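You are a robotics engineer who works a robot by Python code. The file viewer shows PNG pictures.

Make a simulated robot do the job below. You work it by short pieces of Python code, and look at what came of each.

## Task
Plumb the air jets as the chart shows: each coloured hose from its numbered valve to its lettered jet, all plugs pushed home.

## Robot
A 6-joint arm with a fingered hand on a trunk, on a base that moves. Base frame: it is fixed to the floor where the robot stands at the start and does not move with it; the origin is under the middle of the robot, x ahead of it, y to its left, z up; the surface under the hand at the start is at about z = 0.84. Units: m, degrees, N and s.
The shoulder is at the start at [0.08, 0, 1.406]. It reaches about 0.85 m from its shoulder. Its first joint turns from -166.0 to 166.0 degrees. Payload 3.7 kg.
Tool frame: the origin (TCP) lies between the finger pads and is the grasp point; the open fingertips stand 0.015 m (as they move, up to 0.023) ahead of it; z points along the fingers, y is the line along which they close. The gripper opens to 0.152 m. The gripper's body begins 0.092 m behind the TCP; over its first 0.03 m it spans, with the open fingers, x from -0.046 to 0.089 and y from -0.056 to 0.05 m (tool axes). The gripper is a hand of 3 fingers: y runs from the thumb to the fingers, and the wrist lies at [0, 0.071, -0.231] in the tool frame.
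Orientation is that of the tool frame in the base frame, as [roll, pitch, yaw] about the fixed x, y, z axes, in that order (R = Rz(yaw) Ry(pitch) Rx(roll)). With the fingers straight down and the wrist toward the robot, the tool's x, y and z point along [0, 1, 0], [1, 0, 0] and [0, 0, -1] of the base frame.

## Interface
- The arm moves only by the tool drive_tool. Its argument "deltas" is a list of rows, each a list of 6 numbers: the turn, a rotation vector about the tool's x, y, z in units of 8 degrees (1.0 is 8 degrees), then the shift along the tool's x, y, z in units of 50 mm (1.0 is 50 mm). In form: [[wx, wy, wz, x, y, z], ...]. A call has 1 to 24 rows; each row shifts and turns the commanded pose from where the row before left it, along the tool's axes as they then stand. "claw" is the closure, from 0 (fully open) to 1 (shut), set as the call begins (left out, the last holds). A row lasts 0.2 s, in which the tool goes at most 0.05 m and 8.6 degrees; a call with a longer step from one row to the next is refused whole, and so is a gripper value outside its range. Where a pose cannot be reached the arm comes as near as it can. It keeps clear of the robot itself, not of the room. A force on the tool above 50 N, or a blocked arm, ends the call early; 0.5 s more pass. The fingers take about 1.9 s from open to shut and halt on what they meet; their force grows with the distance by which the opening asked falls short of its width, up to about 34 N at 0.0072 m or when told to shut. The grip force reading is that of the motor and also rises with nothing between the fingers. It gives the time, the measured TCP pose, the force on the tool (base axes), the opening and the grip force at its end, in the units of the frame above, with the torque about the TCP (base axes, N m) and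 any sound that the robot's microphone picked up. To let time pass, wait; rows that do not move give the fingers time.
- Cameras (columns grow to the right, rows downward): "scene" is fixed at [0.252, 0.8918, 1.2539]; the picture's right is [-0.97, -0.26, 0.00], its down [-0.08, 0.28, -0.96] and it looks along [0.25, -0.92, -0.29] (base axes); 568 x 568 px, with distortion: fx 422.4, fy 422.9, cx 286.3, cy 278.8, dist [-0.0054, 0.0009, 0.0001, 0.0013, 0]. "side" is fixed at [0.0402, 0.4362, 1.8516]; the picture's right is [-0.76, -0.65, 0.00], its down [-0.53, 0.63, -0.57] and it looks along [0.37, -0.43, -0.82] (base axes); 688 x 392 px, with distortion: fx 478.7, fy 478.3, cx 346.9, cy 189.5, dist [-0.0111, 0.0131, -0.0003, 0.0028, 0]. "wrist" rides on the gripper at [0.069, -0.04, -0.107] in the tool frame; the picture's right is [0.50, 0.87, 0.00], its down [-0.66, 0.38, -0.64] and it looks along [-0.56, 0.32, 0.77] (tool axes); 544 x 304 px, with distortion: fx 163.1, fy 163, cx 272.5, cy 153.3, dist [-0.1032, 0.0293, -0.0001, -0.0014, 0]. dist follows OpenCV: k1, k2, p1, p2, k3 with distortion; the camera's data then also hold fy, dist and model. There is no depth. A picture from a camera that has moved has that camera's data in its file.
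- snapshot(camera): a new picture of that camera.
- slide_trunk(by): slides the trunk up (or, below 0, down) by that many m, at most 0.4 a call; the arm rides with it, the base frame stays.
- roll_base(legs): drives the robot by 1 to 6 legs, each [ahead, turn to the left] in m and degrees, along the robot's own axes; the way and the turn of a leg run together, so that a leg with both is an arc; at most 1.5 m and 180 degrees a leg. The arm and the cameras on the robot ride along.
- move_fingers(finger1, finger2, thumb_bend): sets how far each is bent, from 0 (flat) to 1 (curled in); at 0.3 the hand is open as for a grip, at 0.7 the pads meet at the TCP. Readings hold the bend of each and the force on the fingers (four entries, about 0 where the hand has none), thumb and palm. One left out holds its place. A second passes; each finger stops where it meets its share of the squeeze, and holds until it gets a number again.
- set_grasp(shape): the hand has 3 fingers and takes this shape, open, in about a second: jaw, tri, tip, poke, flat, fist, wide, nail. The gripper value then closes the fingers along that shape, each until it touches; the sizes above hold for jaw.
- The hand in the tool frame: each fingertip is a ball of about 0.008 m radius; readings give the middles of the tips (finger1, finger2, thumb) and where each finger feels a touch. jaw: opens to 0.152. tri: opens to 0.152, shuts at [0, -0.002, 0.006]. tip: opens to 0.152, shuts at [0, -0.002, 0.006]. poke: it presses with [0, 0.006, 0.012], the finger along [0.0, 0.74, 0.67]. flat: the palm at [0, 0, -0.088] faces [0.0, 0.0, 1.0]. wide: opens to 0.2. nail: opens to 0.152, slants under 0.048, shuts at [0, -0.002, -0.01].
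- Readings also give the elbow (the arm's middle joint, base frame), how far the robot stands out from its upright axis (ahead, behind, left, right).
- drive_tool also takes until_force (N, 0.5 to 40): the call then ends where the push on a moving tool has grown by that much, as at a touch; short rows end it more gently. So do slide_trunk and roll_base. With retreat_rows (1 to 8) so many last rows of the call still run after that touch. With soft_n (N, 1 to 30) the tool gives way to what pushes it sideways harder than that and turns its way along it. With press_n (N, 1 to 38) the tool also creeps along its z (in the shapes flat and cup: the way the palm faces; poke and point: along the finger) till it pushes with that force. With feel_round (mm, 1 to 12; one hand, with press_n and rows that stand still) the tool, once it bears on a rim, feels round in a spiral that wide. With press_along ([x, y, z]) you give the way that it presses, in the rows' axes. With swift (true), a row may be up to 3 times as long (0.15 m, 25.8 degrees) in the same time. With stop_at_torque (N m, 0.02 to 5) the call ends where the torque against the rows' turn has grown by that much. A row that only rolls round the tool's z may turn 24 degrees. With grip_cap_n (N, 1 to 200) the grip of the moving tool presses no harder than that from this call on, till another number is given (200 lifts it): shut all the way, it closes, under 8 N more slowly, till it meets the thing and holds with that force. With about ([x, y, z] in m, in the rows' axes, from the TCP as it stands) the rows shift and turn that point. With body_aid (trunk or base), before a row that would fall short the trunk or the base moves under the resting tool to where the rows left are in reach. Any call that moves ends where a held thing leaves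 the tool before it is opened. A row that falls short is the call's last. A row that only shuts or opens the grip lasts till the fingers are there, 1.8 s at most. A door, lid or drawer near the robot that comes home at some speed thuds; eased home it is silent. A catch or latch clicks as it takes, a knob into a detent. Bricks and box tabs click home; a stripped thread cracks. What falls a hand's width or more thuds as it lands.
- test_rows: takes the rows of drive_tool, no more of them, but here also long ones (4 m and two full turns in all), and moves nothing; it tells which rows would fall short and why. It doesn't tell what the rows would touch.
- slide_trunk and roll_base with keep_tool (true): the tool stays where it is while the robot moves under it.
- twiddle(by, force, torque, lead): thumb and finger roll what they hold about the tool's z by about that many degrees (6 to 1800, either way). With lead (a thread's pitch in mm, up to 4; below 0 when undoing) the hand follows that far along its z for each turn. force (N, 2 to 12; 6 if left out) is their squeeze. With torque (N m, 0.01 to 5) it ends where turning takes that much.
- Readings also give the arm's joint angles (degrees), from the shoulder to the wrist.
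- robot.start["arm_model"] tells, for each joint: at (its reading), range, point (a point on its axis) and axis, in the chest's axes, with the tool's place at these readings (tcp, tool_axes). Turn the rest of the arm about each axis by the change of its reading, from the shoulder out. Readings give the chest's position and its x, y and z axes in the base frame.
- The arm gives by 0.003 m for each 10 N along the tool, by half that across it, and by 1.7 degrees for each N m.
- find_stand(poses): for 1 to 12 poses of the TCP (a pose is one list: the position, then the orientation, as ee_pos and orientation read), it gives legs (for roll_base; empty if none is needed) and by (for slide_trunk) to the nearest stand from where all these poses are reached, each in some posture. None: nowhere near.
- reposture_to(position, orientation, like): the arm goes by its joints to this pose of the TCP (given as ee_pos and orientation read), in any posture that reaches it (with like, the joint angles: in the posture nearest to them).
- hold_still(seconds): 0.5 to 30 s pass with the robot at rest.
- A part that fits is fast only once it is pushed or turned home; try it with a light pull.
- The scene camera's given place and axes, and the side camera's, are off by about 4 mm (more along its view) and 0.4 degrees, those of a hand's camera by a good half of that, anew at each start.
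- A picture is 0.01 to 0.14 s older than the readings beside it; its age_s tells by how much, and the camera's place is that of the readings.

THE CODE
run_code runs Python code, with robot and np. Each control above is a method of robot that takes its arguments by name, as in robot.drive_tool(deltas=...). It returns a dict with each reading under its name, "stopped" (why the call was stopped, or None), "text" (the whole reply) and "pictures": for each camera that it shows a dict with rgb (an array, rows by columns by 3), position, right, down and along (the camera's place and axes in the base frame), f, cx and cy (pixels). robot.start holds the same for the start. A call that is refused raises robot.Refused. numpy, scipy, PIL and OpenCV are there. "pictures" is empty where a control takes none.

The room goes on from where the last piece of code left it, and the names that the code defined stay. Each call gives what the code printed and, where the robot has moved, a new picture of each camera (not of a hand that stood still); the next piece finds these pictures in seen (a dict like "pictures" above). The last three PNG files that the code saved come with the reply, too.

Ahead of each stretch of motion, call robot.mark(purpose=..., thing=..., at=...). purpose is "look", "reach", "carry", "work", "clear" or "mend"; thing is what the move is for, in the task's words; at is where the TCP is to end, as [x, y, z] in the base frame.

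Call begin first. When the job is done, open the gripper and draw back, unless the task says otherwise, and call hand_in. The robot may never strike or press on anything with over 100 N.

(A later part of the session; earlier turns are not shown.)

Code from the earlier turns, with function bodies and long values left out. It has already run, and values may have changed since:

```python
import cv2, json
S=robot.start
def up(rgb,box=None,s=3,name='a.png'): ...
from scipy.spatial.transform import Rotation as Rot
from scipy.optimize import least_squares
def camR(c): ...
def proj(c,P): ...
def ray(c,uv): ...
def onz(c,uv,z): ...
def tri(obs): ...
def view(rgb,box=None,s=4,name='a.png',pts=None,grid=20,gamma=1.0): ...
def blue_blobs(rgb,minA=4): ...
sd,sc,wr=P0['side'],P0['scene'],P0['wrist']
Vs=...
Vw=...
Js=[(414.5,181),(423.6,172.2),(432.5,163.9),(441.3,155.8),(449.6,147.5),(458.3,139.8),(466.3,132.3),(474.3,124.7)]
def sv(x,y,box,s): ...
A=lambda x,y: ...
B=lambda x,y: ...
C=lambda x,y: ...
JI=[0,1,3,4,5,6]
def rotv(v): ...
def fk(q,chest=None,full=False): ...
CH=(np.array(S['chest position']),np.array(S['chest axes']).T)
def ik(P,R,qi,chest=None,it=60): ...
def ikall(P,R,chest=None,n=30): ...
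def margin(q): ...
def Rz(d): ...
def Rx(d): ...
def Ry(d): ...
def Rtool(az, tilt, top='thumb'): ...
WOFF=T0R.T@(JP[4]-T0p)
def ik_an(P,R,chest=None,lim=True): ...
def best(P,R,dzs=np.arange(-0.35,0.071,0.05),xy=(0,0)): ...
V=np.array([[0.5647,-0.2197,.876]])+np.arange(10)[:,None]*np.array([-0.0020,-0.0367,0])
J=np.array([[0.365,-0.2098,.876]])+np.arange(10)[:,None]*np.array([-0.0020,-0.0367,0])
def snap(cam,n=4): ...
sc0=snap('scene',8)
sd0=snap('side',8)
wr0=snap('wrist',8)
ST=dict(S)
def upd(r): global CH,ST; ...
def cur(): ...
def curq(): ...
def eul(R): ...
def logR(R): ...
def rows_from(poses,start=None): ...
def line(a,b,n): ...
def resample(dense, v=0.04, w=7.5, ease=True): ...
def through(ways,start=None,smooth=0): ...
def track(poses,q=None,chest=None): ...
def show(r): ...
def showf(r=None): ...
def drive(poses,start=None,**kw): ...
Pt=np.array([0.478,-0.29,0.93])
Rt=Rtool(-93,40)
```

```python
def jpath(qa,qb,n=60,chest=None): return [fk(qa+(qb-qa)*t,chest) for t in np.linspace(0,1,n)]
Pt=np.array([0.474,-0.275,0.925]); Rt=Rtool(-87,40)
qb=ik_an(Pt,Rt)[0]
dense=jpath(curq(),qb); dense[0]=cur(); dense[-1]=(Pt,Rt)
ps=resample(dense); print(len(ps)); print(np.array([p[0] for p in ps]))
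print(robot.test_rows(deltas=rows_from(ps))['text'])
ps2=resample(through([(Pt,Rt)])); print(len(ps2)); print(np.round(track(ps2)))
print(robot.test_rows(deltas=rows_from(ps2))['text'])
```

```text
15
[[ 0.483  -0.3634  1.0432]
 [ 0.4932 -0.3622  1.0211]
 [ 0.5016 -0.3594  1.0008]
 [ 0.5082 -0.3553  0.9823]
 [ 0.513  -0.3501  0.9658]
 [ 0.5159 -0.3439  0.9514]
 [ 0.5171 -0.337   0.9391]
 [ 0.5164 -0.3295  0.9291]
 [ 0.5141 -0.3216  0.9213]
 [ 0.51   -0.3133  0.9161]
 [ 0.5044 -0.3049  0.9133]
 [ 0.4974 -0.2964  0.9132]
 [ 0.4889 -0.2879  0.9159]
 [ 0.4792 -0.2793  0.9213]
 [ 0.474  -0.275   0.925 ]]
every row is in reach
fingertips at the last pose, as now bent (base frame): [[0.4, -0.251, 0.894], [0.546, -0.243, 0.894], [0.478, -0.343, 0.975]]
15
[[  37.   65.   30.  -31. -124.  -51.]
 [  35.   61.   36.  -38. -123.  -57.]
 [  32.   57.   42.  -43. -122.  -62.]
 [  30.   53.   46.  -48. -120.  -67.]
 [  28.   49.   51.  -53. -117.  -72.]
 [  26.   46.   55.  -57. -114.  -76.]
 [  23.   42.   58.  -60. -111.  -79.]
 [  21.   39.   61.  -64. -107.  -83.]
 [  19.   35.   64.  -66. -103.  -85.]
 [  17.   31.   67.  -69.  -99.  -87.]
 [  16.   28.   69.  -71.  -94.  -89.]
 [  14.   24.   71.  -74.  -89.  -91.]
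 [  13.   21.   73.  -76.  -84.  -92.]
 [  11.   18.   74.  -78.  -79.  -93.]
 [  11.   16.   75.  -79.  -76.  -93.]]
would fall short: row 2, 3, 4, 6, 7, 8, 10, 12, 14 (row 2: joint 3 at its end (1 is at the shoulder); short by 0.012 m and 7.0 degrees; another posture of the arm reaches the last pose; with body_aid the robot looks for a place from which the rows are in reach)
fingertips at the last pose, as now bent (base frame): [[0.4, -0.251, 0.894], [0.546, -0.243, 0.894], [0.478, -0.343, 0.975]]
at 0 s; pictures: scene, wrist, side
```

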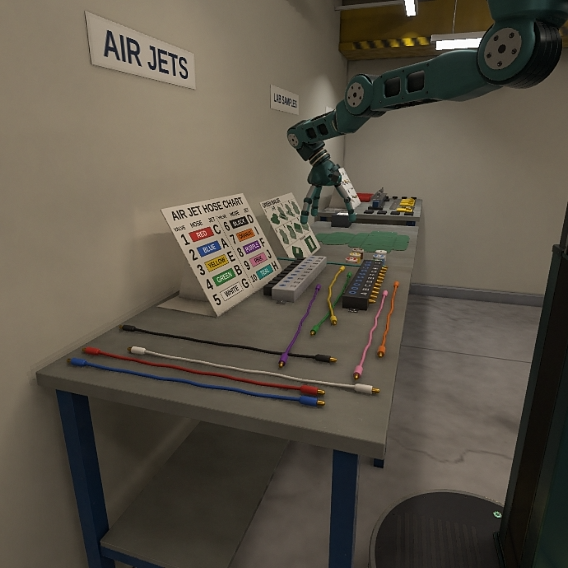

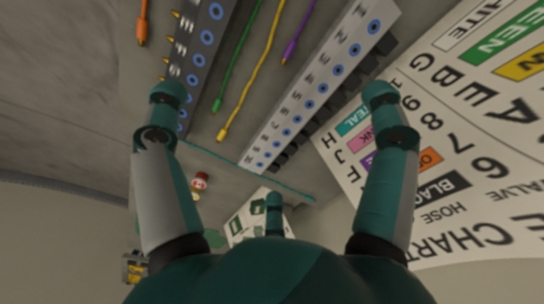

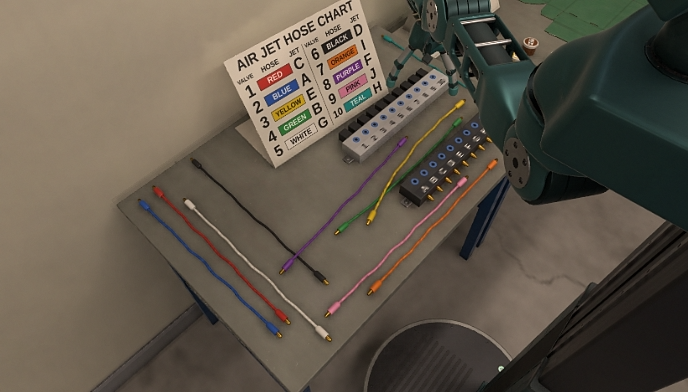

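```python
Pt=np.array([0.474,-0.275,0.935]); qb=ik_an(Pt,Rt)[0]
dense=jpath(curq(),qb); dense[0]=cur(); dense[-1]=(Pt,Rt)
robot.mark(purpose='reach',thing='purple hose, right plug',at=[0.476,-0.308,0.853])
r=drive(resample(dense),claw=0.78); showf(); print(r['text'])
wr1=snap('wrist'); sc1=snap('scene'); sd1=snap('side')
view(wr1['rgb'],None,2.6,'a.png',gamma=.8)
view(sc1['rgb'],(250,170,420,330),7,'b.png',gamma=.7)
view(sd1['rgb'],(300,60,480,220),6,'c.png',gamma=.7)
```

```text
t 3.5 stop None pos [0.4736, -0.2751, 0.9371] rpy [-139.8, -0.2, -177.0] F [-0.4, -0.4, 0.2] w 0.0337 ff 0.1 q [10.7, 15.9, 0.0, 77.3, -79.3, -77.0, -95.7] chest [-0.0017, -0.0007, 1.404]
bend [0.61, 0.61, 0.61] forces [0.1, 0.0, 0.0, 0.0, 0.0, 0.0] tips [[0.0214, 0.0118, 0.0062], [-0.0207, 0.0125, 0.0063], [0.0, -0.0246, 0.0061]] {}
time_s: 3.5
ee_pos: [0.4736, -0.2751, 0.9371]
orientation: [-139.8, -0.2, -177.0]
force: [-0.4, -0.4, 0.2]
wrist_torque: [-0.03, 0.03, 0.0]
grip_width: 0.0337
finger_force: 0.1
shape: jaw
bend: [0.61, 0.61, 0.61]
finger forces: [0.1, 0.0, 0.0, 0.0, 0.0, 0.0]
fingertips: [[0.0214, 0.0118, 0.0062], [-0.0207, 0.0125, 0.0063], [0.0, -0.0246, 0.0061]]
joint angles: [10.7, 15.9, 0.0, 77.3, -79.3, -77.0, -95.7]
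elbow: [0.2052, -0.0267, 1.0862]
joints allow a turn about the tool's z of: [70.0, -60.0]
trunk travel left (down, up): [-0.767, 0.073]
robot x, y, heading: [0.0006, -0.0011, -0.0]
stands out: [0.535, 0.268, 0.304, 0.309]
chest position: [-0.0017, -0.0007, 1.404]
chest axes: [[1.0, 0.0, -0.0001], [0.0, 1.0, 0.0001], [0.0001, -0.0001, 1.0]]
at 4 s; pictures: scene, wrist, side, a.png, b.png, c.png
```

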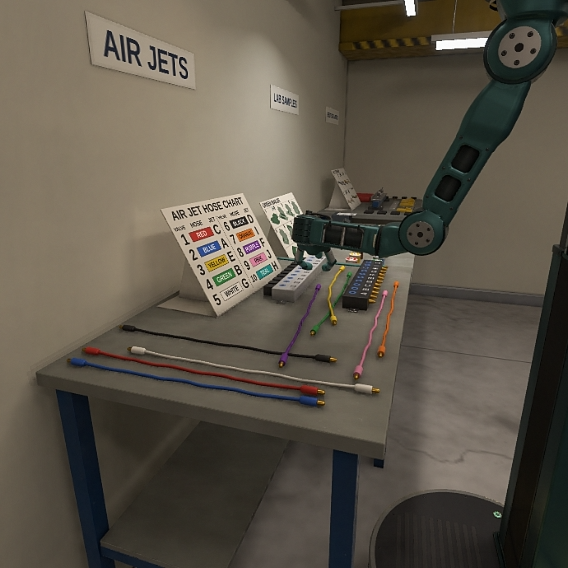

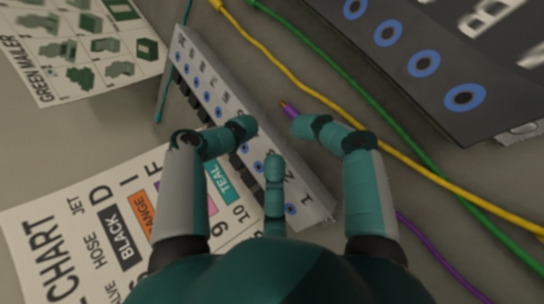

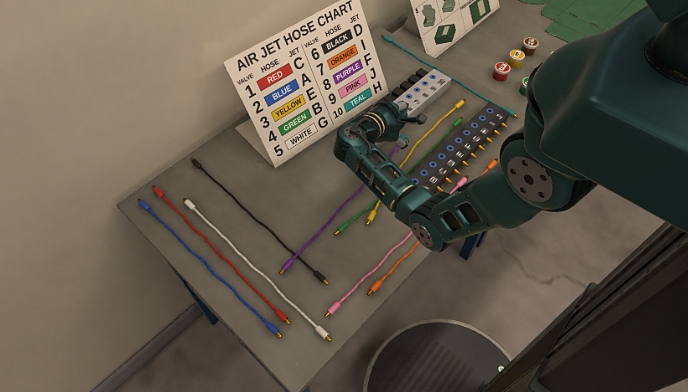

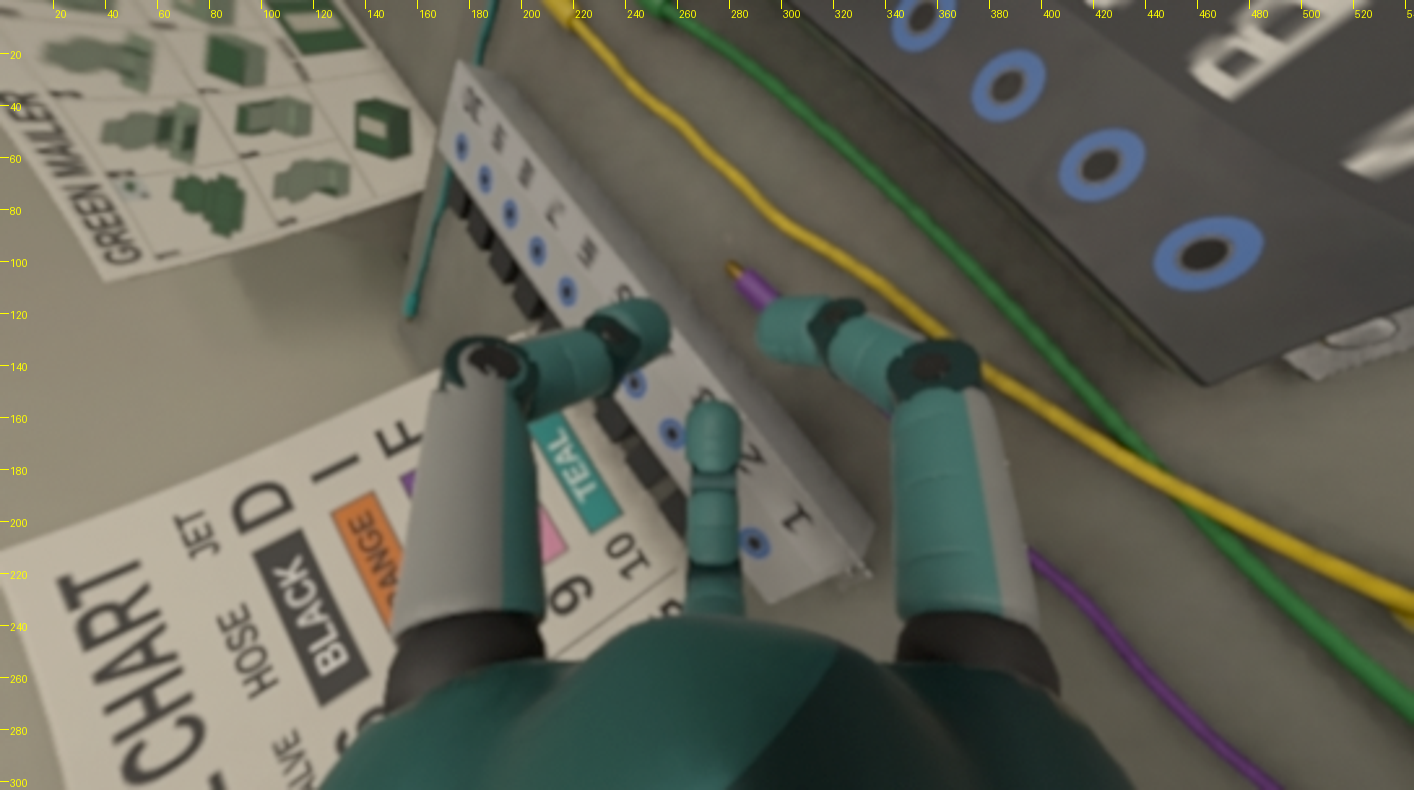

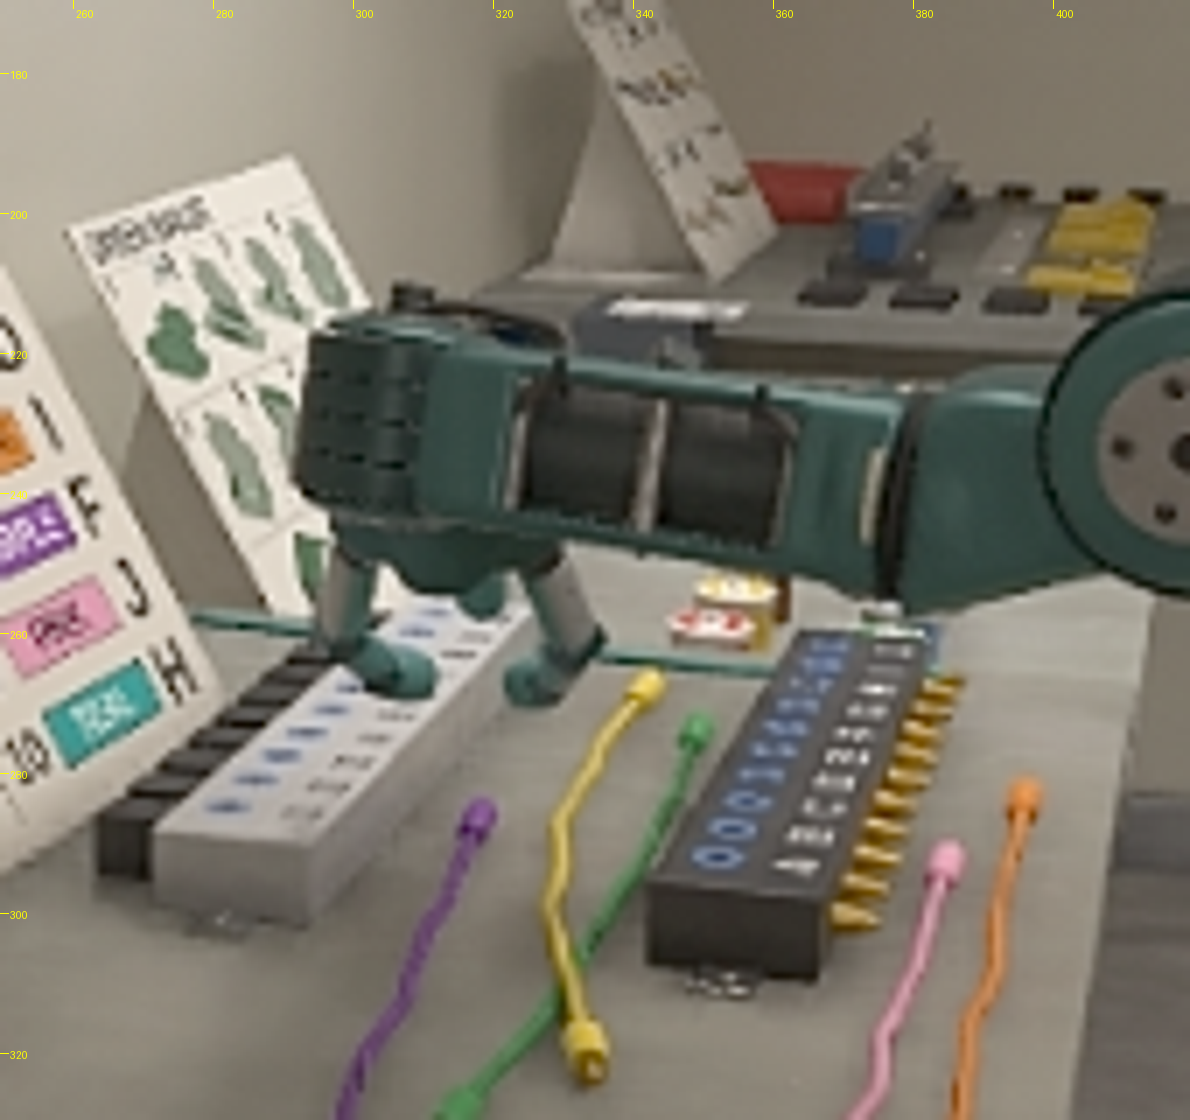

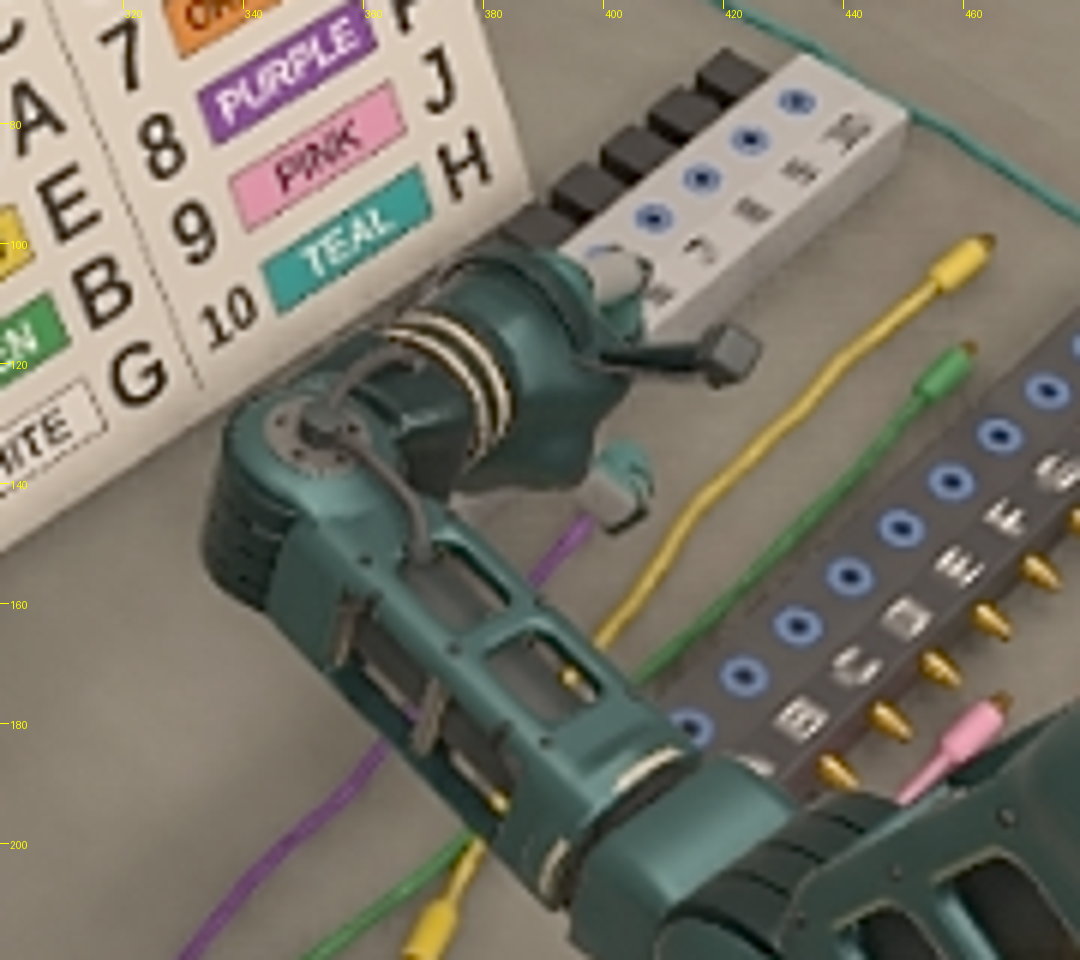

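```python
def totool(c,st=None):
    st=st or ST
    p=np.array(st['ee_pos']); R=Rot.from_euler('xyz',st['orientation'],degrees=True).as_matrix(); d=dict(c)
    d['position']=R.T@(c['position']-p)
    for k in('right','down','along'): d[k]=R.T@c[k]
    return d
wt=totool(wr1); print(wt['position'],wt['right'],wt['down'],wt['along']); wt0=totool(wr0,S); print(wt0['position'],wt0['right'],wt0['down'],wt0['along'])
tips=np.array(ST['fingertips']); print(proj(wt,tips), proj(wt0,S['fingertips']))
def onplane(c,uv,n,p0=np.zeros(3)):
    d=ray(c,uv); return c['position']+d*((p0-c['position'])@n)/(d@n)
u1=np.array([.866,.5,0]); n1=np.array([-.5,.866,0])
for nm,uv in (('knuckle',(360,147)),('j2',(322,127)),('base',(372,243))):
    P=onplane(wt,uv,n1); print(nm,P@u1,P[2])
for nm,uv in (('knuckle',(188,147)),('j2',(233,130)),('base',(178,243))):
    P=onplane(wt,uv,np.array([1.,0,0])); print(nm,P)
view(wr1['rgb'],(150,80,400,260),5.5,'a.png',pts=proj(wt,tips),gamma=.8,grid=10)
view(wr0['rgb'],(120,60,430,260),4.5,'b.png',pts=proj(wt0,S['fingertips']),gamma=.8,grid=10)
R=cur()[1]; p=cur()[0]
print(proj(sc1,tips@R.T+p))
view(sc1['rgb'],(285,240,345,280),18,'c.png',pts=proj(sc1,tips@R.T+p),gamma=.7,grid=5)
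```

```text
[ 0.0696 -0.0399 -0.1049] [0.5012 0.8654 0.0033] [-0.6608  0.3851 -0.6441] [-0.5587  0.3206  0.7649]
[ 0.0679 -0.0417 -0.1078] [ 0.5003  0.8658 -0.0001] [-0.6626  0.3829 -0.6437] [-0.5574  0.3222  0.7652]
[[298.8749 128.3006]
 [272.9383 162.0834]
 [245.5938 128.5582]] [[376.4826  91.1584]
 [274.4683 197.3777]
 [173.2373  90.8864]]
knuckle 0.055101265369521826 -0.036831382363776116
j2 0.04095086387568165 -0.004582838709283318
base 0.04139814642189667 -0.0837746528597486
knuckle [ 0.     -0.0533 -0.0362]
j2 [ 0.     -0.0334 -0.0031]
base [ 0.     -0.0391 -0.0834]
[[323.9613 268.4046]
 [309.5105 267.8558]
 [318.0805 257.8049]]
at 4 s; pictures: a.png, b.png, c.png
```

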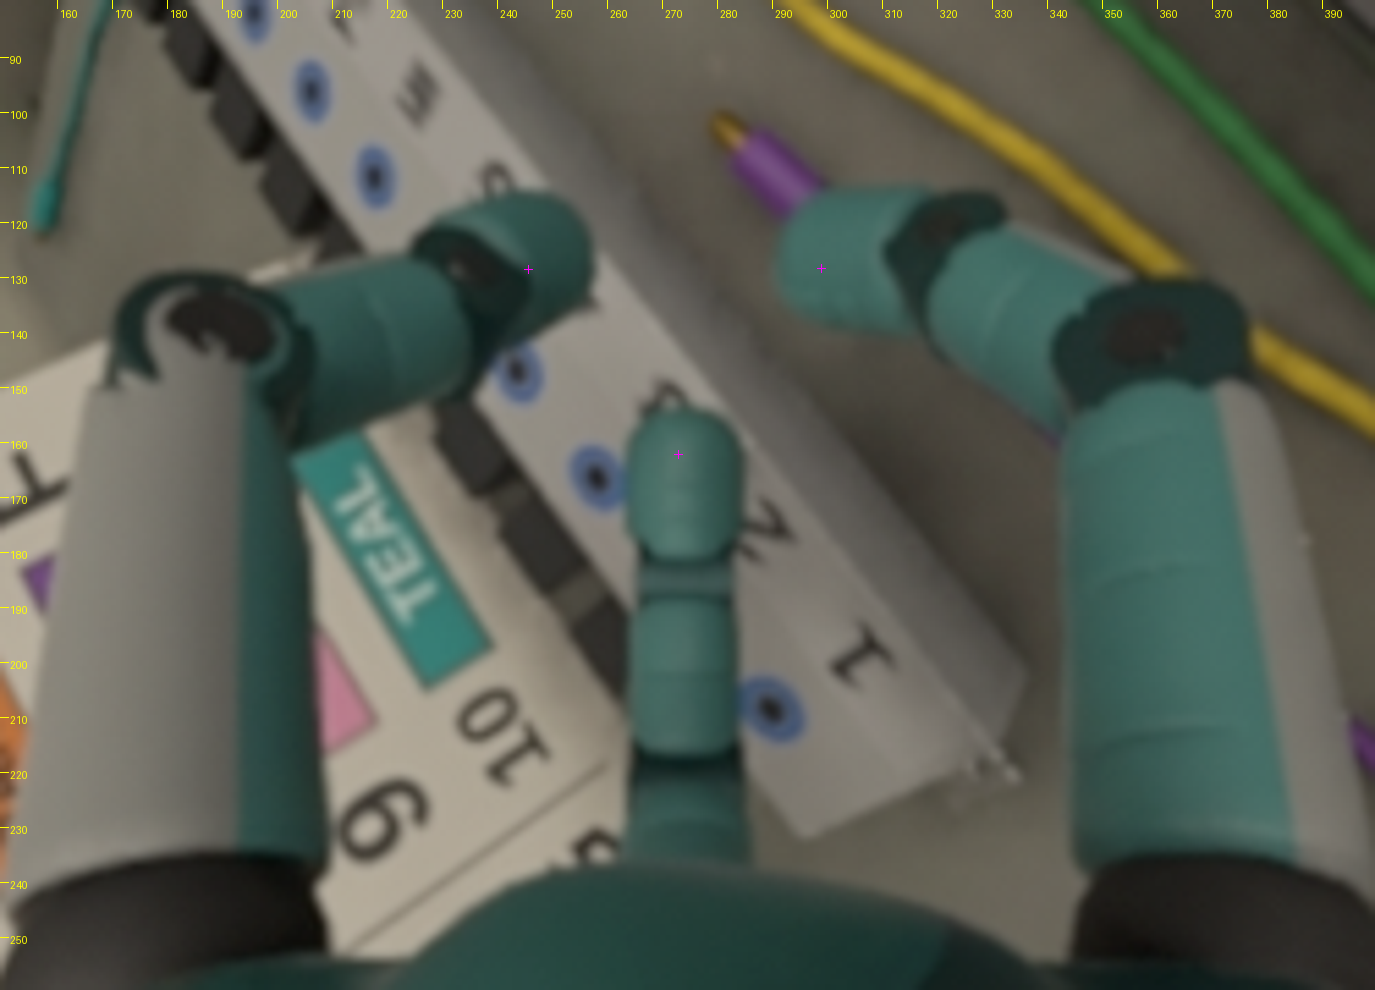

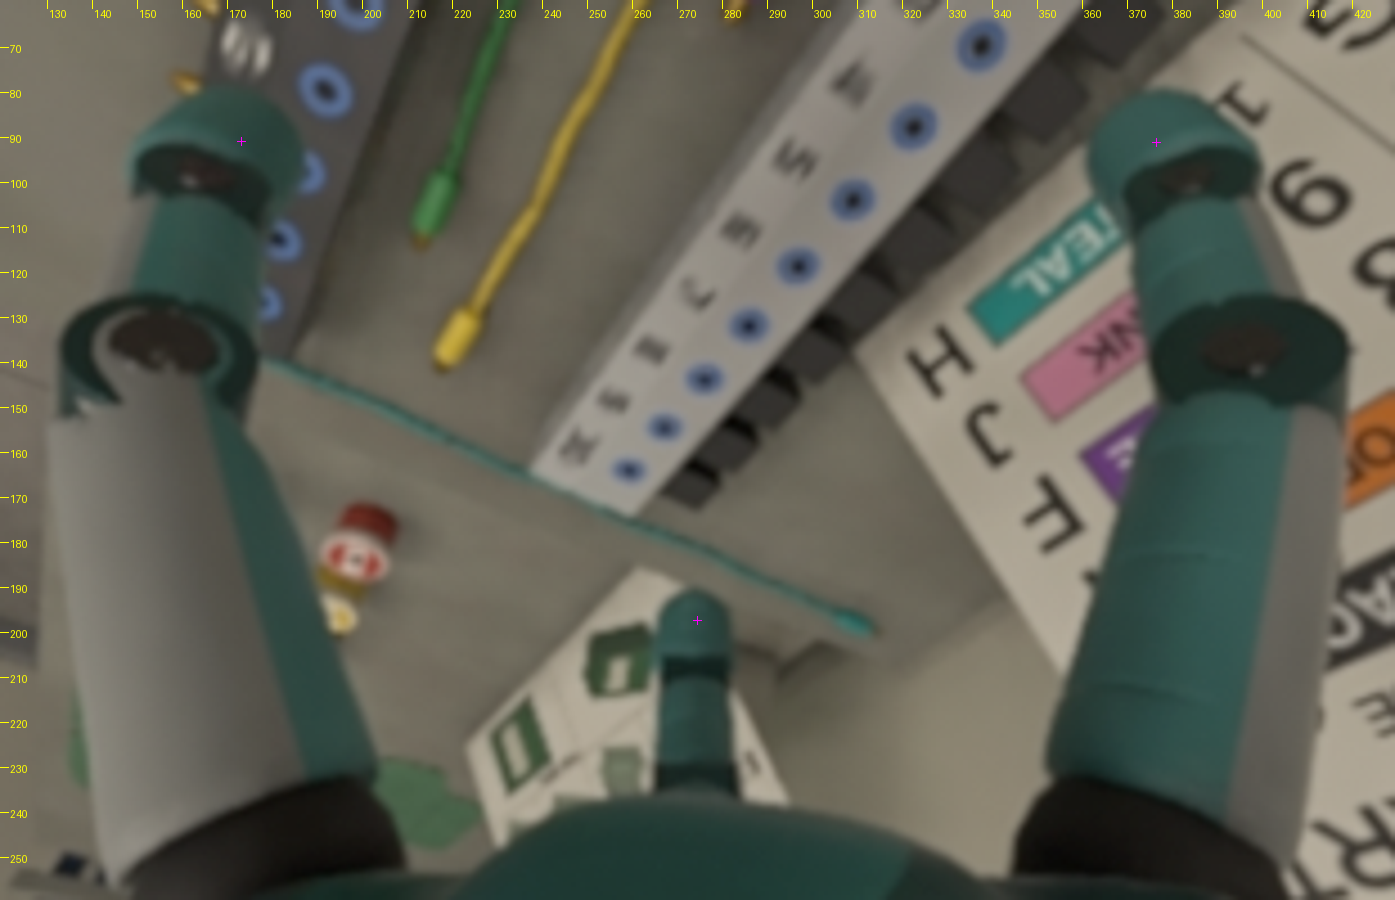

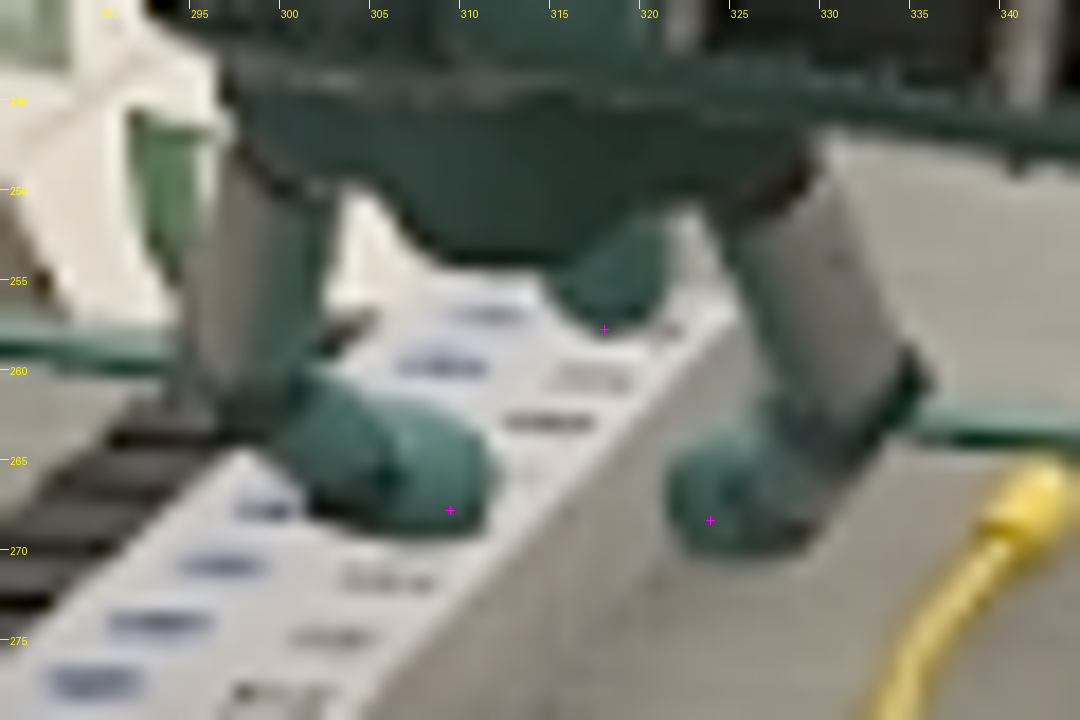

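```python
CAMP=np.array([0.069,-0.04,-0.107]); 
_al=np.array([-0.5574,0.3222,0.7652]); _ri=np.array([0.5003,0.8658,0.]); _ri/=np.linalg.norm(_ri); _al-=_ri*(_al@_ri); _al/=np.linalg.norm(_al)
CAMR=np.array([_ri,np.cross(_al,_ri),_al])
def tool_from_cam(c):
    M=camR(c); U,_,Vt=np.linalg.svd(M.T@CAMR); R=U@Vt
    return c['position']-R@CAMP,R
print(tool_from_cam(wr0)[0],eul(tool_from_cam(wr0)[1]),tool_from_cam(wr1)[0],eul(tool_from_cam(wr1)[1]))
def corr(c,x):
    d=dict(c); M=camR(c); d['position']=c['position']+M.T@x[:3]; M2=rotv(x[3:]).T@M
    d['right'],d['down'],d['along']=M2; return d
def rect(c,P,half=0.018,res=0.0004):
    g=np.arange(-half,half+1e-9,res); X,Y=np.meshgrid(g,g)
    pts=np.stack([X+P[0],Y+P[1],np.full_like(X,P[2])],-1).reshape(-1,3)
    uv=proj(c,pts).reshape(len(g),len(g),2).astype(np.float32)
    return cv2.remap(c['rgb'],uv[...,0],uv[...,1],cv2.INTER_CUBIC),uv
def find_ring(c,P,half=0.02,res=0.0004):
    q=camR(c)@(P-c['position'])
    if q[2]<0.03 or np.hypot(q[0],q[1])/q[2]>2.0: return None
    u=proj(c,P)[0]; H,W=c['rgb'].shape[:2]
    if not(8<u[0]<W-8 and 8<u[1]<H-8): return None
    im,uv=rect(c,P,half,res); f=im.astype(np.float32); b=np.clip(f[...,2]-np.maximum(f[...,0],f[...,1]-5),-5,80)
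    g=np.arange(-0.013,0.013+1e-9,res); rr=np.hypot(*np.meshgrid(g,g)); T=((rr<0.0105)&(rr>0.0052)).astype(np.float32)
    T=cv2.GaussianBlur(T,(0,0),max(1,0.8*q[2]/c['f']/res))
    m=cv2.matchTemplate(b,T,cv2.TM_CCOEFF_NORMED); iy,ix=np.unravel_index(m.argmax(),m.shape)
    if not(0<ix<m.shape[1]-1 and 0<iy<m.shape[0]-1): return None
    sx=ix+.5*(m[iy,ix-1]-m[iy,ix+1])/(m[iy,ix-1]-2*m[iy,ix]+m[iy,ix+1]); sy=iy+.5*(m[iy-1,ix]-m[iy+1,ix])/(m[iy-1,ix]-2*m[iy,ix]+m[iy+1,ix])
    Q=P+np.array([-half+0.013+sx*res,-half+0.013+sy*res,0])
    return proj(c,Q)[0],float(m.max()),Q
SOCK=np.vstack([V,J]); NAMES=[str(i) for i in range(1,11)]+list('ABCDEFGHIJ')
for nm,c in (('wr0',wr0),('wr1',wr1),('sd0',sd0),('sd1',sd1),('sc0',sc0)):
    print(nm)
    for i,P in enumerate(SOCK):
        o=find_ring(c,P)
        if o and o[1]>.5: print('  ',NAMES[i],np.round(o[0],2),round(o[1],2),np.round((o[2]-P)[:2]*1000,1))
```

```text
[ 0.4745 -0.3647  1.0555] [179.9981  -0.0059  90.0021] [ 0.4732 -0.2765  0.9356] [-139.6504   -0.1453 -176.8845]
wr0
   1 [373.43  26.65] 0.87 [-2.6 -1.2]
   2 [354.35  49.66] 0.87 [-2.6 -1.1]
   3 [337.67  69.78] 0.85 [-2.5 -1. ]
   4 [322.61  87.81] 0.82 [-2.5 -0.8]
   5 [309.07 104.13] 0.8 [-2.5 -0.8]
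   6 [296.86 118.82] 0.78 [-2.4 -0.7]
   7 [286.02 132.  ] 0.75 [-2.2 -0.4]
   8 [276.13 143.87] 0.76 [-2.2 -0.4]
   9 [267.31 154.52] 0.73 [-2.1 -0.2]
   10 [259.31 164.13] 0.72 [-2.1 -0.2]
   D [215.66  10.98] 0.95 [-0.3 -0.9]
   E [206.5   37.16] 0.94 [-0.2 -0.8]
   F [198.57  59.8 ] 0.93 [-0.2 -0.7]
   G [191.87  79.76] 0.91 [-0.1 -0.6]
   H [186.56  97.37] 0.5 [ 0.7 -0.3]
   I [181.85 112.99] 0.57 [ 1.1 -0.3]
wr1
   1 [289.47 208.44] 0.83 [-4.6  0.4]
   3 [258.26 166.56] 0.81 [-4.6  2.2]
   4 [243.31 146.54] 0.73 [-4.3  1.8]
   6 [217.71 111.83] 0.76 [-3.7  3.8]
   7 [206.17  96.17] 0.75 [-3.4  4.1]
   8 [195.74  81.89] 0.73 [-3.1  4.8]
   9 [186.1   68.59] 0.71 [-2.9  5.3]
   10 [177.12  56.2 ] 0.7 [-2.7  5.6]
   A [462.31  97.63] 0.9 [0.2 1. ]
   B [422.46  63.47] 0.91 [0.3 1.6]
   C [386.83  32.95] 0.92 [0.5 2.3]
sd0
   1 [355.8  139.18] 0.79 [0.7 1.2]
   2 [365.02 131.45] 0.78 [1.3 0.7]
   3 [374.05 124.11] 0.79 [1.3 0.7]
   4 [382.96 116.75] 0.73 [ 1.6 -0. ]
   5 [391.71 109.7 ] 0.78 [ 1.5 -0.4]
   6 [400.08 102.81] 0.76 [ 1.7 -0.4]
   7 [408.52  95.89] 0.74 [ 1.8 -1.5]
   8 [416.55  89.35] 0.76 [ 1.9 -1.4]
   9 [424.51  82.94] 0.77 [ 1.8 -1.6]
   10 [432.3   76.53] 0.72 [ 2.1 -2.3]
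   A [414.41 180.99] 0.91 [0.3 2.1]
   B [423.64 172.28] 0.92 [0.5 1.4]
   C [432.56 163.87] 0.91 [0.6 1.1]
   D [441.21 155.67] 0.9 [0.9 0.9]
   E [449.74 147.59] 0.88 [1.1 0.3]
   F [458.11 139.87] 0.89 [0.9 0.1]
   G [466.19 132.18] 0.88 [ 1.2 -0.4]
   H [474.21 124.76] 0.88 [ 1.1 -0.8]
sd1
   7 [408.52  95.9 ] 0.76 [ 1.8 -1.5]
   8 [416.54  89.34] 0.77 [ 2.  -1.4]
   9 [424.51  82.94] 0.77 [ 1.8 -1.6]
   10 [432.27  76.53] 0.73 [ 2.1 -2.2]
   A [414.67 180.78] 0.67 [0.2 1.1]
   B [423.63 172.28] 0.92 [0.5 1.4]
   C [432.56 163.88] 0.91 [0.6 1.1]
   D [441.21 155.67] 0.9 [0.9 0.9]
   E [449.74 147.6 ] 0.89 [1.1 0.3]
   F [458.13 139.88] 0.89 [0.9 0.1]
   G [466.2  132.17] 0.88 [ 1.2 -0.4]
   H [474.17 124.77] 0.88 [ 1.1 -0.7]
   I [481.89 117.57] 0.86 [ 1.2 -0.8]
   J [489.37 110.28] 0.86 [ 1.8 -1.6]
sc0
   10 [309.14 259.64] 0.57 [6.7 5.3]
at 4 s; pictures: none, as the robot has not moved
```

```python
VIEWS=[]  # wrist views with ring observations
def rings(c,thr=.68):
    o=[(i,find_ring(c,P)) for i,P in enumerate(SOCK)]
    return [(i,x[0]) for i,x in o if x and x[1]>thr and np.linalg.norm(x[2]-SOCK[i])<0.007]
def addview(c,st,thr=.68):
    VIEWS.append(dict(c=c,obs=rings(c,thr),st=st)); return [NAMES[i] for i,_ in VIEWS[-1]['obs']]
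print(addview(wr0,S),addview(wr1,ST))
SDOBS=rings(sd0)+[o for o in rings(sd1) if o[0]>=18]
def socks(g):
    k=np.arange(10)[:,None]
    a=np.array([np.sin(g[6]),-np.cos(g[6]),0]); b=np.array([np.sin(g[7]),-np.cos(g[7]),0])
    return np.vstack([np.array([g[0],g[1],g[4]])+k*g[5]*a,np.array([g[2],g[3],g[4]])+k*g[5]*b])
G0=np.array([.563,-.22,.365,-.21,.876,.0367,-.054,-.054])
def BA(verbose=True):
    global SOCK,XW,XS,GG
    n=len(VIEWS)
    def res(x):
        g=x[:8]; xw=x[8:14]; xs=x[14:20]; So=socks(g); r=[]
        for j,v in enumerate(VIEWS):
            e=x[20+6*j:26+6*j]
            if v['obs']:
                c=corr(v['c'],xw+e); r.append(((proj(c,So[[i for i,_ in v['obs']]])-np.array([u for _,u in v['obs']]))/.2).ravel())
            r.append(e/np.r_[[.0007]*3,[.002]*3])
        r.append(((proj(corr(sd0,xs),So[[i for i,_ in SDOBS]])-np.array([u for _,u in SDOBS]))/.2).ravel())
        r.append(xw/np.r_[[.002]*3,[.004]*3]); r.append(xs/np.r_[.003,.003,.006,[.006]*3])
        return np.concatenate(r)
    o=least_squares(res,np.r_[G0,np.zeros(12+6*n)],loss='soft_l1',x_scale='jac'); x=o.x
    GG=x[:8]; XW=x[8:14]; XS=x[14:20]; SOCK=socks(GG)
    if verbose:
        sg=np.sqrt(np.diag(np.linalg.inv(o.jac.T@o.jac)))
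        print('rms',np.sqrt(np.mean(o.fun**2)),'\nG',GG,'\n+-',sg[:8],'\nXW',XW,'+-',sg[8:14],'\nXS',XS); print(x[20:].reshape(-1,6))
BA()
def planj(P,R,pick=None,lift=0.0,chest=None):
    s=ik_an(P,R,chest); q=curq()
    qb=min(s,key=lambda x:np.abs(x-q).sum()) if pick is None else s[pick]
    d=jpath(q,qb,80,chest); p0,R0=cur(); e0=p0-d[0][0]; n=len(d)
    d=[(p+e0*(1-i/(n-1))+np.array([0,0,lift*np.sin(np.pi*i/(n-1))]),r) for i,(p,r) in enumerate(d)]; d[0]=(p0,R0); d[-1]=(P,R)
    return d
sdc=corr(sd0,XS)
for nm,uv in (('rear',A(912,599)),('front',A(869,648)),('tip',A(848,671))): print(nm,onz(sdc,uv,.848))
Pt=np.array([0.458,0.135,0.895]); Rt=Rtool(90,40)
ps=resample(planj(Pt,Rt)); print(len(ps)); print(np.c_[np.array([p[0] for p in ps]),np.round(track(ps))])
```

```text
['1', '2', '3', '4', '5', '6', '7', '8', '9', '10', 'D', 'E', 'F', 'G'] ['1', '3', '4', '6', '7', '8', '9', '10', 'A', 'B', 'C']
rms 0.42828888712755037 
G [ 0.5639 -0.219   0.3631 -0.2086  0.871   0.0372 -0.0516 -0.0505] 
+- [0.0015 0.001  0.001  0.001  0.0024 0.0002 0.0031 0.003 ] 
XW [ 0.     -0.0015 -0.0004 -0.0018  0.0004  0.001 ] +- [0.0009 0.0009 0.002  0.0021 0.0022 0.0027] 
XS [ 0.0003  0.0011 -0.0002 -0.0022  0.0011 -0.0004]
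[[ 0.0001 -0.0001  0.     -0.0006  0.0001 -0.    ]
 [-0.0001 -0.0001 -0.0001  0.0001 -0.      0.0003]]
rear [0.4558 0.1415 0.848 ]
front [0.4535 0.1721 0.848 ]
tip [0.4528 0.1865 0.848 ]
34
[[  0.4777  -0.2696   0.9287  11.      16.      77.     -77.     -78.     -94.    ]
 [  0.4859  -0.2578   0.9133  11.      16.      77.     -72.     -78.     -88.    ]
 [  0.4941  -0.2453   0.8995  11.      16.      77.     -68.     -79.     -83.    ]
 [  0.5022  -0.2324   0.8874  11.      16.      77.     -63.     -79.     -78.    ]
 [  0.5099  -0.2192   0.877   11.      16.      76.     -59.     -80.     -73.    ]
 [  0.5174  -0.2059   0.868   10.      16.      76.     -54.     -81.     -68.    ]
 [  0.5244  -0.1928   0.8604  10.      16.      76.     -50.     -81.     -62.    ]
 [  0.531   -0.18     0.8541  10.      16.      76.     -45.     -82.     -57.    ]
 [  0.537   -0.1675   0.8489  10.      16.      75.     -40.     -83.     -52.    ]
 [  0.5424  -0.1555   0.8446  10.      16.      75.     -36.     -83.     -47.    ]
 [  0.5471  -0.144    0.841   10.      16.      75.     -31.     -84.     -41.    ]
 [  0.5511  -0.133    0.838   10.      16.      75.     -26.     -85.     -36.    ]
 [  0.5543  -0.1224   0.8354  10.      16.      74.     -22.     -85.     -31.    ]
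 [  0.5567  -0.1121   0.8331  10.      16.      74.     -17.     -86.     -25.    ]
 [  0.5583  -0.1022   0.831   10.      16.      74.     -12.     -87.     -20.    ]
 [  0.559   -0.0923   0.829   10.      16.      73.      -7.     -87.     -14.    ]
 [  0.5589  -0.0825   0.827   10.      16.      73.      -3.     -88.      -9.    ]
 [  0.558   -0.0726   0.8251  10.      16.      73.       2.     -88.      -4.    ]
 [  0.5562  -0.0623   0.8232  10.      16.      73.       7.     -89.       2.    ]
 [  0.5536  -0.0517   0.8215  10.      16.      72.      12.     -90.       7.    ]
 [  0.5502  -0.0405   0.8201  10.      16.      72.      17.     -90.      13.    ]
 [  0.546   -0.0287   0.8191  10.      16.      72.      22.     -91.      18.    ]
 [  0.5411  -0.0163   0.8186  10.      16.      71.      26.     -92.      24.    ]
 [  0.5355  -0.0032   0.819   10.      16.      71.      31.     -92.      29.    ]
 [  0.5292   0.0107   0.8202  10.      16.      71.      36.     -93.      35.    ]
 [  0.5224   0.0251   0.8227  10.      16.      71.      41.     -94.      40.    ]
 [  0.515    0.04     0.8265  10.      16.      70.      46.     -94.      46.    ]
 [  0.5072   0.0553   0.8319  10.      16.      70.      51.     -95.      51.    ]
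 [  0.4989   0.0707   0.839   10.      16.      70.      56.     -96.      57.    ]
 [  0.4902   0.0861   0.8479  10.      16.      69.      61.     -96.      63.    ]
 [  0.4813   0.1011   0.8589  10.      16.      69.      66.     -97.      68.    ]
 [  0.4722   0.1154   0.8718  10.      16.      69.      71.     -98.      74.    ]
 [  0.4628   0.1287   0.8868  10.      16.      69.      76.     -98.      80.    ]
 [  0.458    0.135    0.895   10.      16.      68.      79.     -99.      83.    ]]
at 4 s; pictures: none, as the robot has not moved
```

```python
ZT=0.84
def ikpos(P,q,chest=None):
    q=q.copy()
    for k in range(30):
        p,r,pts,ax=fk(q,chest,True); e=P-p
        if np.linalg.norm(e)<1e-5: break
        Jm=np.cross(ax[:3],p-pts[:3]).T
        dq=np.degrees(Jm.T@np.linalg.solve(Jm@Jm.T+1e-5*np.eye(3),e)); m=np.abs(dq).max()
        q[:3]+=dq*min(1,15/m); q[2]=max(q[2],16)
    return q
def curve(pts,n=80,sm=25):
    pts=np.array(pts,float); s=np.r_[0,np.cumsum(np.linalg.norm(np.diff(pts,axis=0),axis=1)+1e-6)]; t=np.linspace(0,s[-1],n)
    C_=np.stack([np.interp(t,s,pts[:,k]) for k in range(3)],1)
    for k in range(sm): C_[1:-1]=(C_[:-2]+C_[2:]+2*C_[1:-1])/4
    return C_
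def planw(P,R,via=(),t0=0.,t1=1.,pick=None,start=None,q=None,chest=None,sm=25):
    p0,R0=cur() if start is None else start; q=curq() if q is None else q
    q=min(ik_an(p0,R0,chest,lim=False),key=lambda x:np.abs((x-q+180)%360-180).sum(),default=q)
    s=ik_an(P,R,chest); assert s,'no IK'
    qb=min(s,key=lambda x:np.abs(x-q).sum()) if pick is None else s[pick]
    C_=curve([p0]+list(via)+[P],sm=sm); d=[]; qq=q.copy(); Q=[]
    for t,c in zip(np.linspace(0,1,len(C_)),C_):
        u=np.clip((t-t0)/(t1-t0),0,1); qq[3:]=q[3:]+(qb[3:]-q[3:])*u; qq=ikpos(c,qq,chest); d.append(fk(qq,chest)); Q.append(qq.copy())
    d[0]=(p0,R0); d[-1]=(P,R); return d
def hand_spheres(r=0.025):
    out=[]
    for a in (30,150,270):
        u=np.array([np.cos(np.radians(a)),np.sin(np.radians(a)),0]); z=np.array([0,0,1.])
        out+=[(u*r+z*.006,.008),(u*(r+.0145)-z*.004,.01),(u*(.054+(r-.025)*.35)-z*.037,.011),(u*.04-z*.084,.014)]
    out+=[(np.array([0,0,-.125]),.048),(np.array([.072,-.042,-.11]),.018),(np.array([0,.026,-.177]),.035),(WOFF,.05)]
    return np.array([o[0] for o in out]),np.array([o[1] for o in out])
eU=np.array([np.cos(-.051),np.sin(-.051),0]); eL=np.array([-eU[1],eU[0],0])  # across the rows / along the rows to the left
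def boxd(P,c,h):
    d=np.abs(np.stack([(P-c)@eU,(P-c)@eL,P[:,2]-c[2]],1))-h
    return np.linalg.norm(np.maximum(d,0),axis=1)+np.minimum(d.max(1),0)
def obst(P):
    zt=SOCK[0,2]; vc=(SOCK[0]+SOCK[9])/2; jc=(SOCK[10]+SOCK[19])/2
    o={'table':boxd(P,np.array([.555,-.6,ZT-.02]),np.array([.355,.97,.02])),
       'valve':boxd(P,vc-eU*.0055-[0,0,.02],np.array([.042,.195,.02])),
       'jet':boxd(P,jc-eU*.0155-[0,0,.02],np.array([.032,.195,.02])),
       'wall':-(P-np.array([.915,.1,0]))@eU}
    c0=np.array([.68,-.025,.842]); e=np.array([-.115,-.993,0]); s_=np.array([.147,-.02,.269]); s_-=e*(s_@e); Ls=np.linalg.norm(s_); s_/=Ls
    a=np.clip((P-c0)@e,0,.425); b=np.clip((P-c0)@s_,0,Ls); o['chart']=np.linalg.norm(P-(c0+a[:,None]*e+b[:,None]*s_),axis=1)
    c0=np.array([.60,-.72,.842]); e=np.array([0,-1.,0]); a=np.clip((P-c0)@e,0,.3); b=np.clip((P-c0)@s_,0,.25); o['chart2']=np.linalg.norm(P-(c0+a[:,None]*e+b[:,None]*s_),axis=1)
    return o
def clear(poses,Q=None,r=0.025,chest=None):
    Q=track(poses,chest=chest) if Q is None else Q; hp,hr=hand_spheres(r); best_={}
    for i,((p,R),q) in enumerate(zip(poses,Q)):
        P=hp@R.T+p; rr=hr
        if not np.isnan(q).any():
            pts=fk(q,chest,True)[2]; P=np.vstack([P,pts[2],pts[3],(pts[3]+pts[4])/2,(pts[1]+pts[2])/2]); rr=np.r_[hr,.06,.05,.045,.06]
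        for k,d in obst(P).items():
            d=d-rr; j=d.argmin()
            if k not in best_ or d[j]<best_[k][0]: best_[k]=(round(float(d[j]),4),i,int(j))
    return best_
def check(ps,r=0.025,verbose=False,chest=None,q=None):
    Q=track(ps,q=q,chest=chest)
    if verbose: print(np.c_[np.array([p[0] for p in ps]),np.round(Q)])
    print('rows',len(ps),'joint margin',np.round(min(margin(x) for x in Q),1),'max step',np.round(np.abs(np.diff(Q,axis=0)).max(),1) if len(Q)>1 else 0,'q3min',np.round(Q[:,2].min()),clear(ps,Q,r,chest))
# the second chart and the teal hose, for the obstacle model
print([onz(sdc,u,.84) for u in [(436,59),(500,7)]],[onz(sdc,u,.848) for u in [(382,35.5),(514,114)]])
Pt=np.array([0.4555,0.128,0.885]); Rt=Rtool(94,40)
ps=resample(planw(Pt,Rt,via=[(0.475,-0.2,0.96),(0.46,0.07,0.945)]),w=8.2); check(ps,verbose=True)
```

```text
[array([ 0.5997, -0.6587,  0.84  ]), array([ 0.5841, -1.0277,  0.84  ])] [array([ 0.7952, -0.6314,  0.848 ]), array([ 0.2925, -0.5989,  0.848 ])]
[[   0.4737   -0.2708    0.9384   11.       15.       81.      -77.      -78.      -94.    ]
 [   0.4738   -0.2619    0.9411   11.       12.       86.      -74.      -78.      -91.    ]
 [   0.474    -0.2523    0.944    11.       10.       92.      -70.      -79.      -87.    ]
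 [   0.4742   -0.2422    0.9471   11.        7.       97.      -67.      -79.      -82.    ]
 [   0.4744   -0.2316    0.9502   11.        5.      101.      -63.      -80.      -78.    ]
 [   0.4745   -0.2204    0.9533   12.        3.      105.      -58.      -81.      -73.    ]
 [   0.4745   -0.2087    0.9559   12.        1.      108.      -54.      -81.      -68.    ]
 [   0.4744   -0.1963    0.9577   12.       -1.      111.      -49.      -82.      -63.    ]
 [   0.4739   -0.1832    0.9583   12.       -2.      114.      -45.      -83.      -58.    ]
 [   0.4733   -0.1697    0.9581   13.       -4.      116.      -40.      -84.      -52.    ]
 [   0.4725   -0.1558    0.9575   13.       -5.      117.      -35.      -84.      -47.    ]
 [   0.4718   -0.1417    0.9568   13.       -7.      119.      -30.      -85.      -41.    ]
 [   0.471    -0.1274    0.956    12.       -8.      120.      -24.      -86.      -35.    ]
 [   0.4702   -0.1129    0.9552   12.       -9.      121.      -19.      -87.      -29.    ]
 [   0.4693   -0.0982    0.9543   12.      -10.      121.      -14.      -88.      -24.    ]
 [   0.4685   -0.0834    0.9535   11.      -10.      122.       -8.      -89.      -18.    ]
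 [   0.4677   -0.0684    0.9527   11.      -11.      122.       -3.      -90.      -12.    ]
 [   0.4669   -0.0533    0.9519   10.      -11.      122.        2.      -90.       -5.    ]
 [   0.466    -0.0381    0.951    10.      -11.      123.        8.      -91.        1.    ]
 [   0.4652   -0.0228    0.9502   10.      -11.      123.       14.      -92.        7.    ]
 [   0.4643   -0.0074    0.9493    9.      -11.      122.       19.      -93.       13.    ]
 [   0.4634    0.0081    0.9484    9.      -10.      122.       25.      -94.       19.    ]
 [   0.4626    0.0236    0.9475    8.       -9.      121.       30.      -95.       26.    ]
 [   0.4617    0.0389    0.9464    8.       -8.      120.       36.      -96.       32.    ]
 [   0.4609    0.0535    0.9444    8.       -7.      118.       42.      -97.       38.    ]
 [   0.4601    0.0665    0.9403    8.       -5.      115.       47.      -98.       44.    ]
 [   0.4593    0.0776    0.9341    9.       -3.      112.       52.      -98.       49.    ]
 [   0.4587    0.0869    0.9266    9.       -1.      108.       56.      -99.       54.    ]
 [   0.458     0.0953    0.9186   10.        1.      103.       60.     -100.       59.    ]
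 [   0.4574    0.1029    0.9109   10.        4.       97.       64.     -100.       63.    ]
 [   0.4569    0.1098    0.9038   10.        7.       91.       68.     -101.       67.    ]
 [   0.4564    0.1161    0.8973   10.       10.       83.       71.     -102.       71.    ]
 [   0.456     0.1215    0.8917   11.       13.       75.       74.     -102.       74.    ]
 [   0.4557    0.126     0.8871   11.       17.       66.       76.     -102.       77.    ]
 [   0.4555    0.128     0.885    11.       19.       61.       77.     -103.       78.    ]]
rows 35 joint margin 12.5 max step 9.0 q3min 61.0 {'table': (0.0244, 34, 4), 'valve': (0.0507, 0, 5), 'jet': (0.072, 12, 10), 'wall': (0.3662, 34, 13), 'chart': (0.1603, 0, 5), 'chart2': (0.4462, 0, 9)}
at 4 s; pictures: none, as the robot has not moved
```

```python
Pt=np.array([0.4565,0.129,0.889]); Rt=Rtool(94,40)
ps=resample(planw(Pt,Rt,via=[(0.475,-0.2,0.955),(0.46,0.07,0.94)]),w=8.2)
robot.mark(purpose='reach',thing='purple hose, left plug',at=[0.455,0.154,0.859])
r=drive(ps); showf()
wr=snap('wrist'); sc1=snap('scene')
print(tool_from_cam(wr)[0],eul(tool_from_cam(wr)[1]),eul(Rt))
view(wr['rgb'],(150,40,410,240),5,'a.png',gamma=.8,grid=10)
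view(sc1['rgb'],(230,270,370,400),8,'b.png',gamma=.7)
```

```text
t 11.4 stop None pos [0.4585, 0.1296, 0.8893] rpy [-139.7, -0.2, 4.2] F [-0.4, -0.5, 0.5] w 0.0337 ff 0.0 q [10.5, 19.0, 0.0, 62.4, 77.8, -102.7, 78.4] chest [-0.0013, -0.0008, 1.404]
bend [0.61, 0.61, 0.61] forces [0.0, 0.0, 0.0, 0.0, 0.0, 0.0] tips [[0.0214, 0.0118, 0.0062], [-0.0207, 0.0125, 0.0063], [0.0, -0.0246, 0.0061]] {}
[0.4572 0.129  0.8901] [-139.8428   -0.2836    4.0899] [-140.    0.    4.]
at 11 s; pictures: scene, wrist, side, a.png, b.png
```

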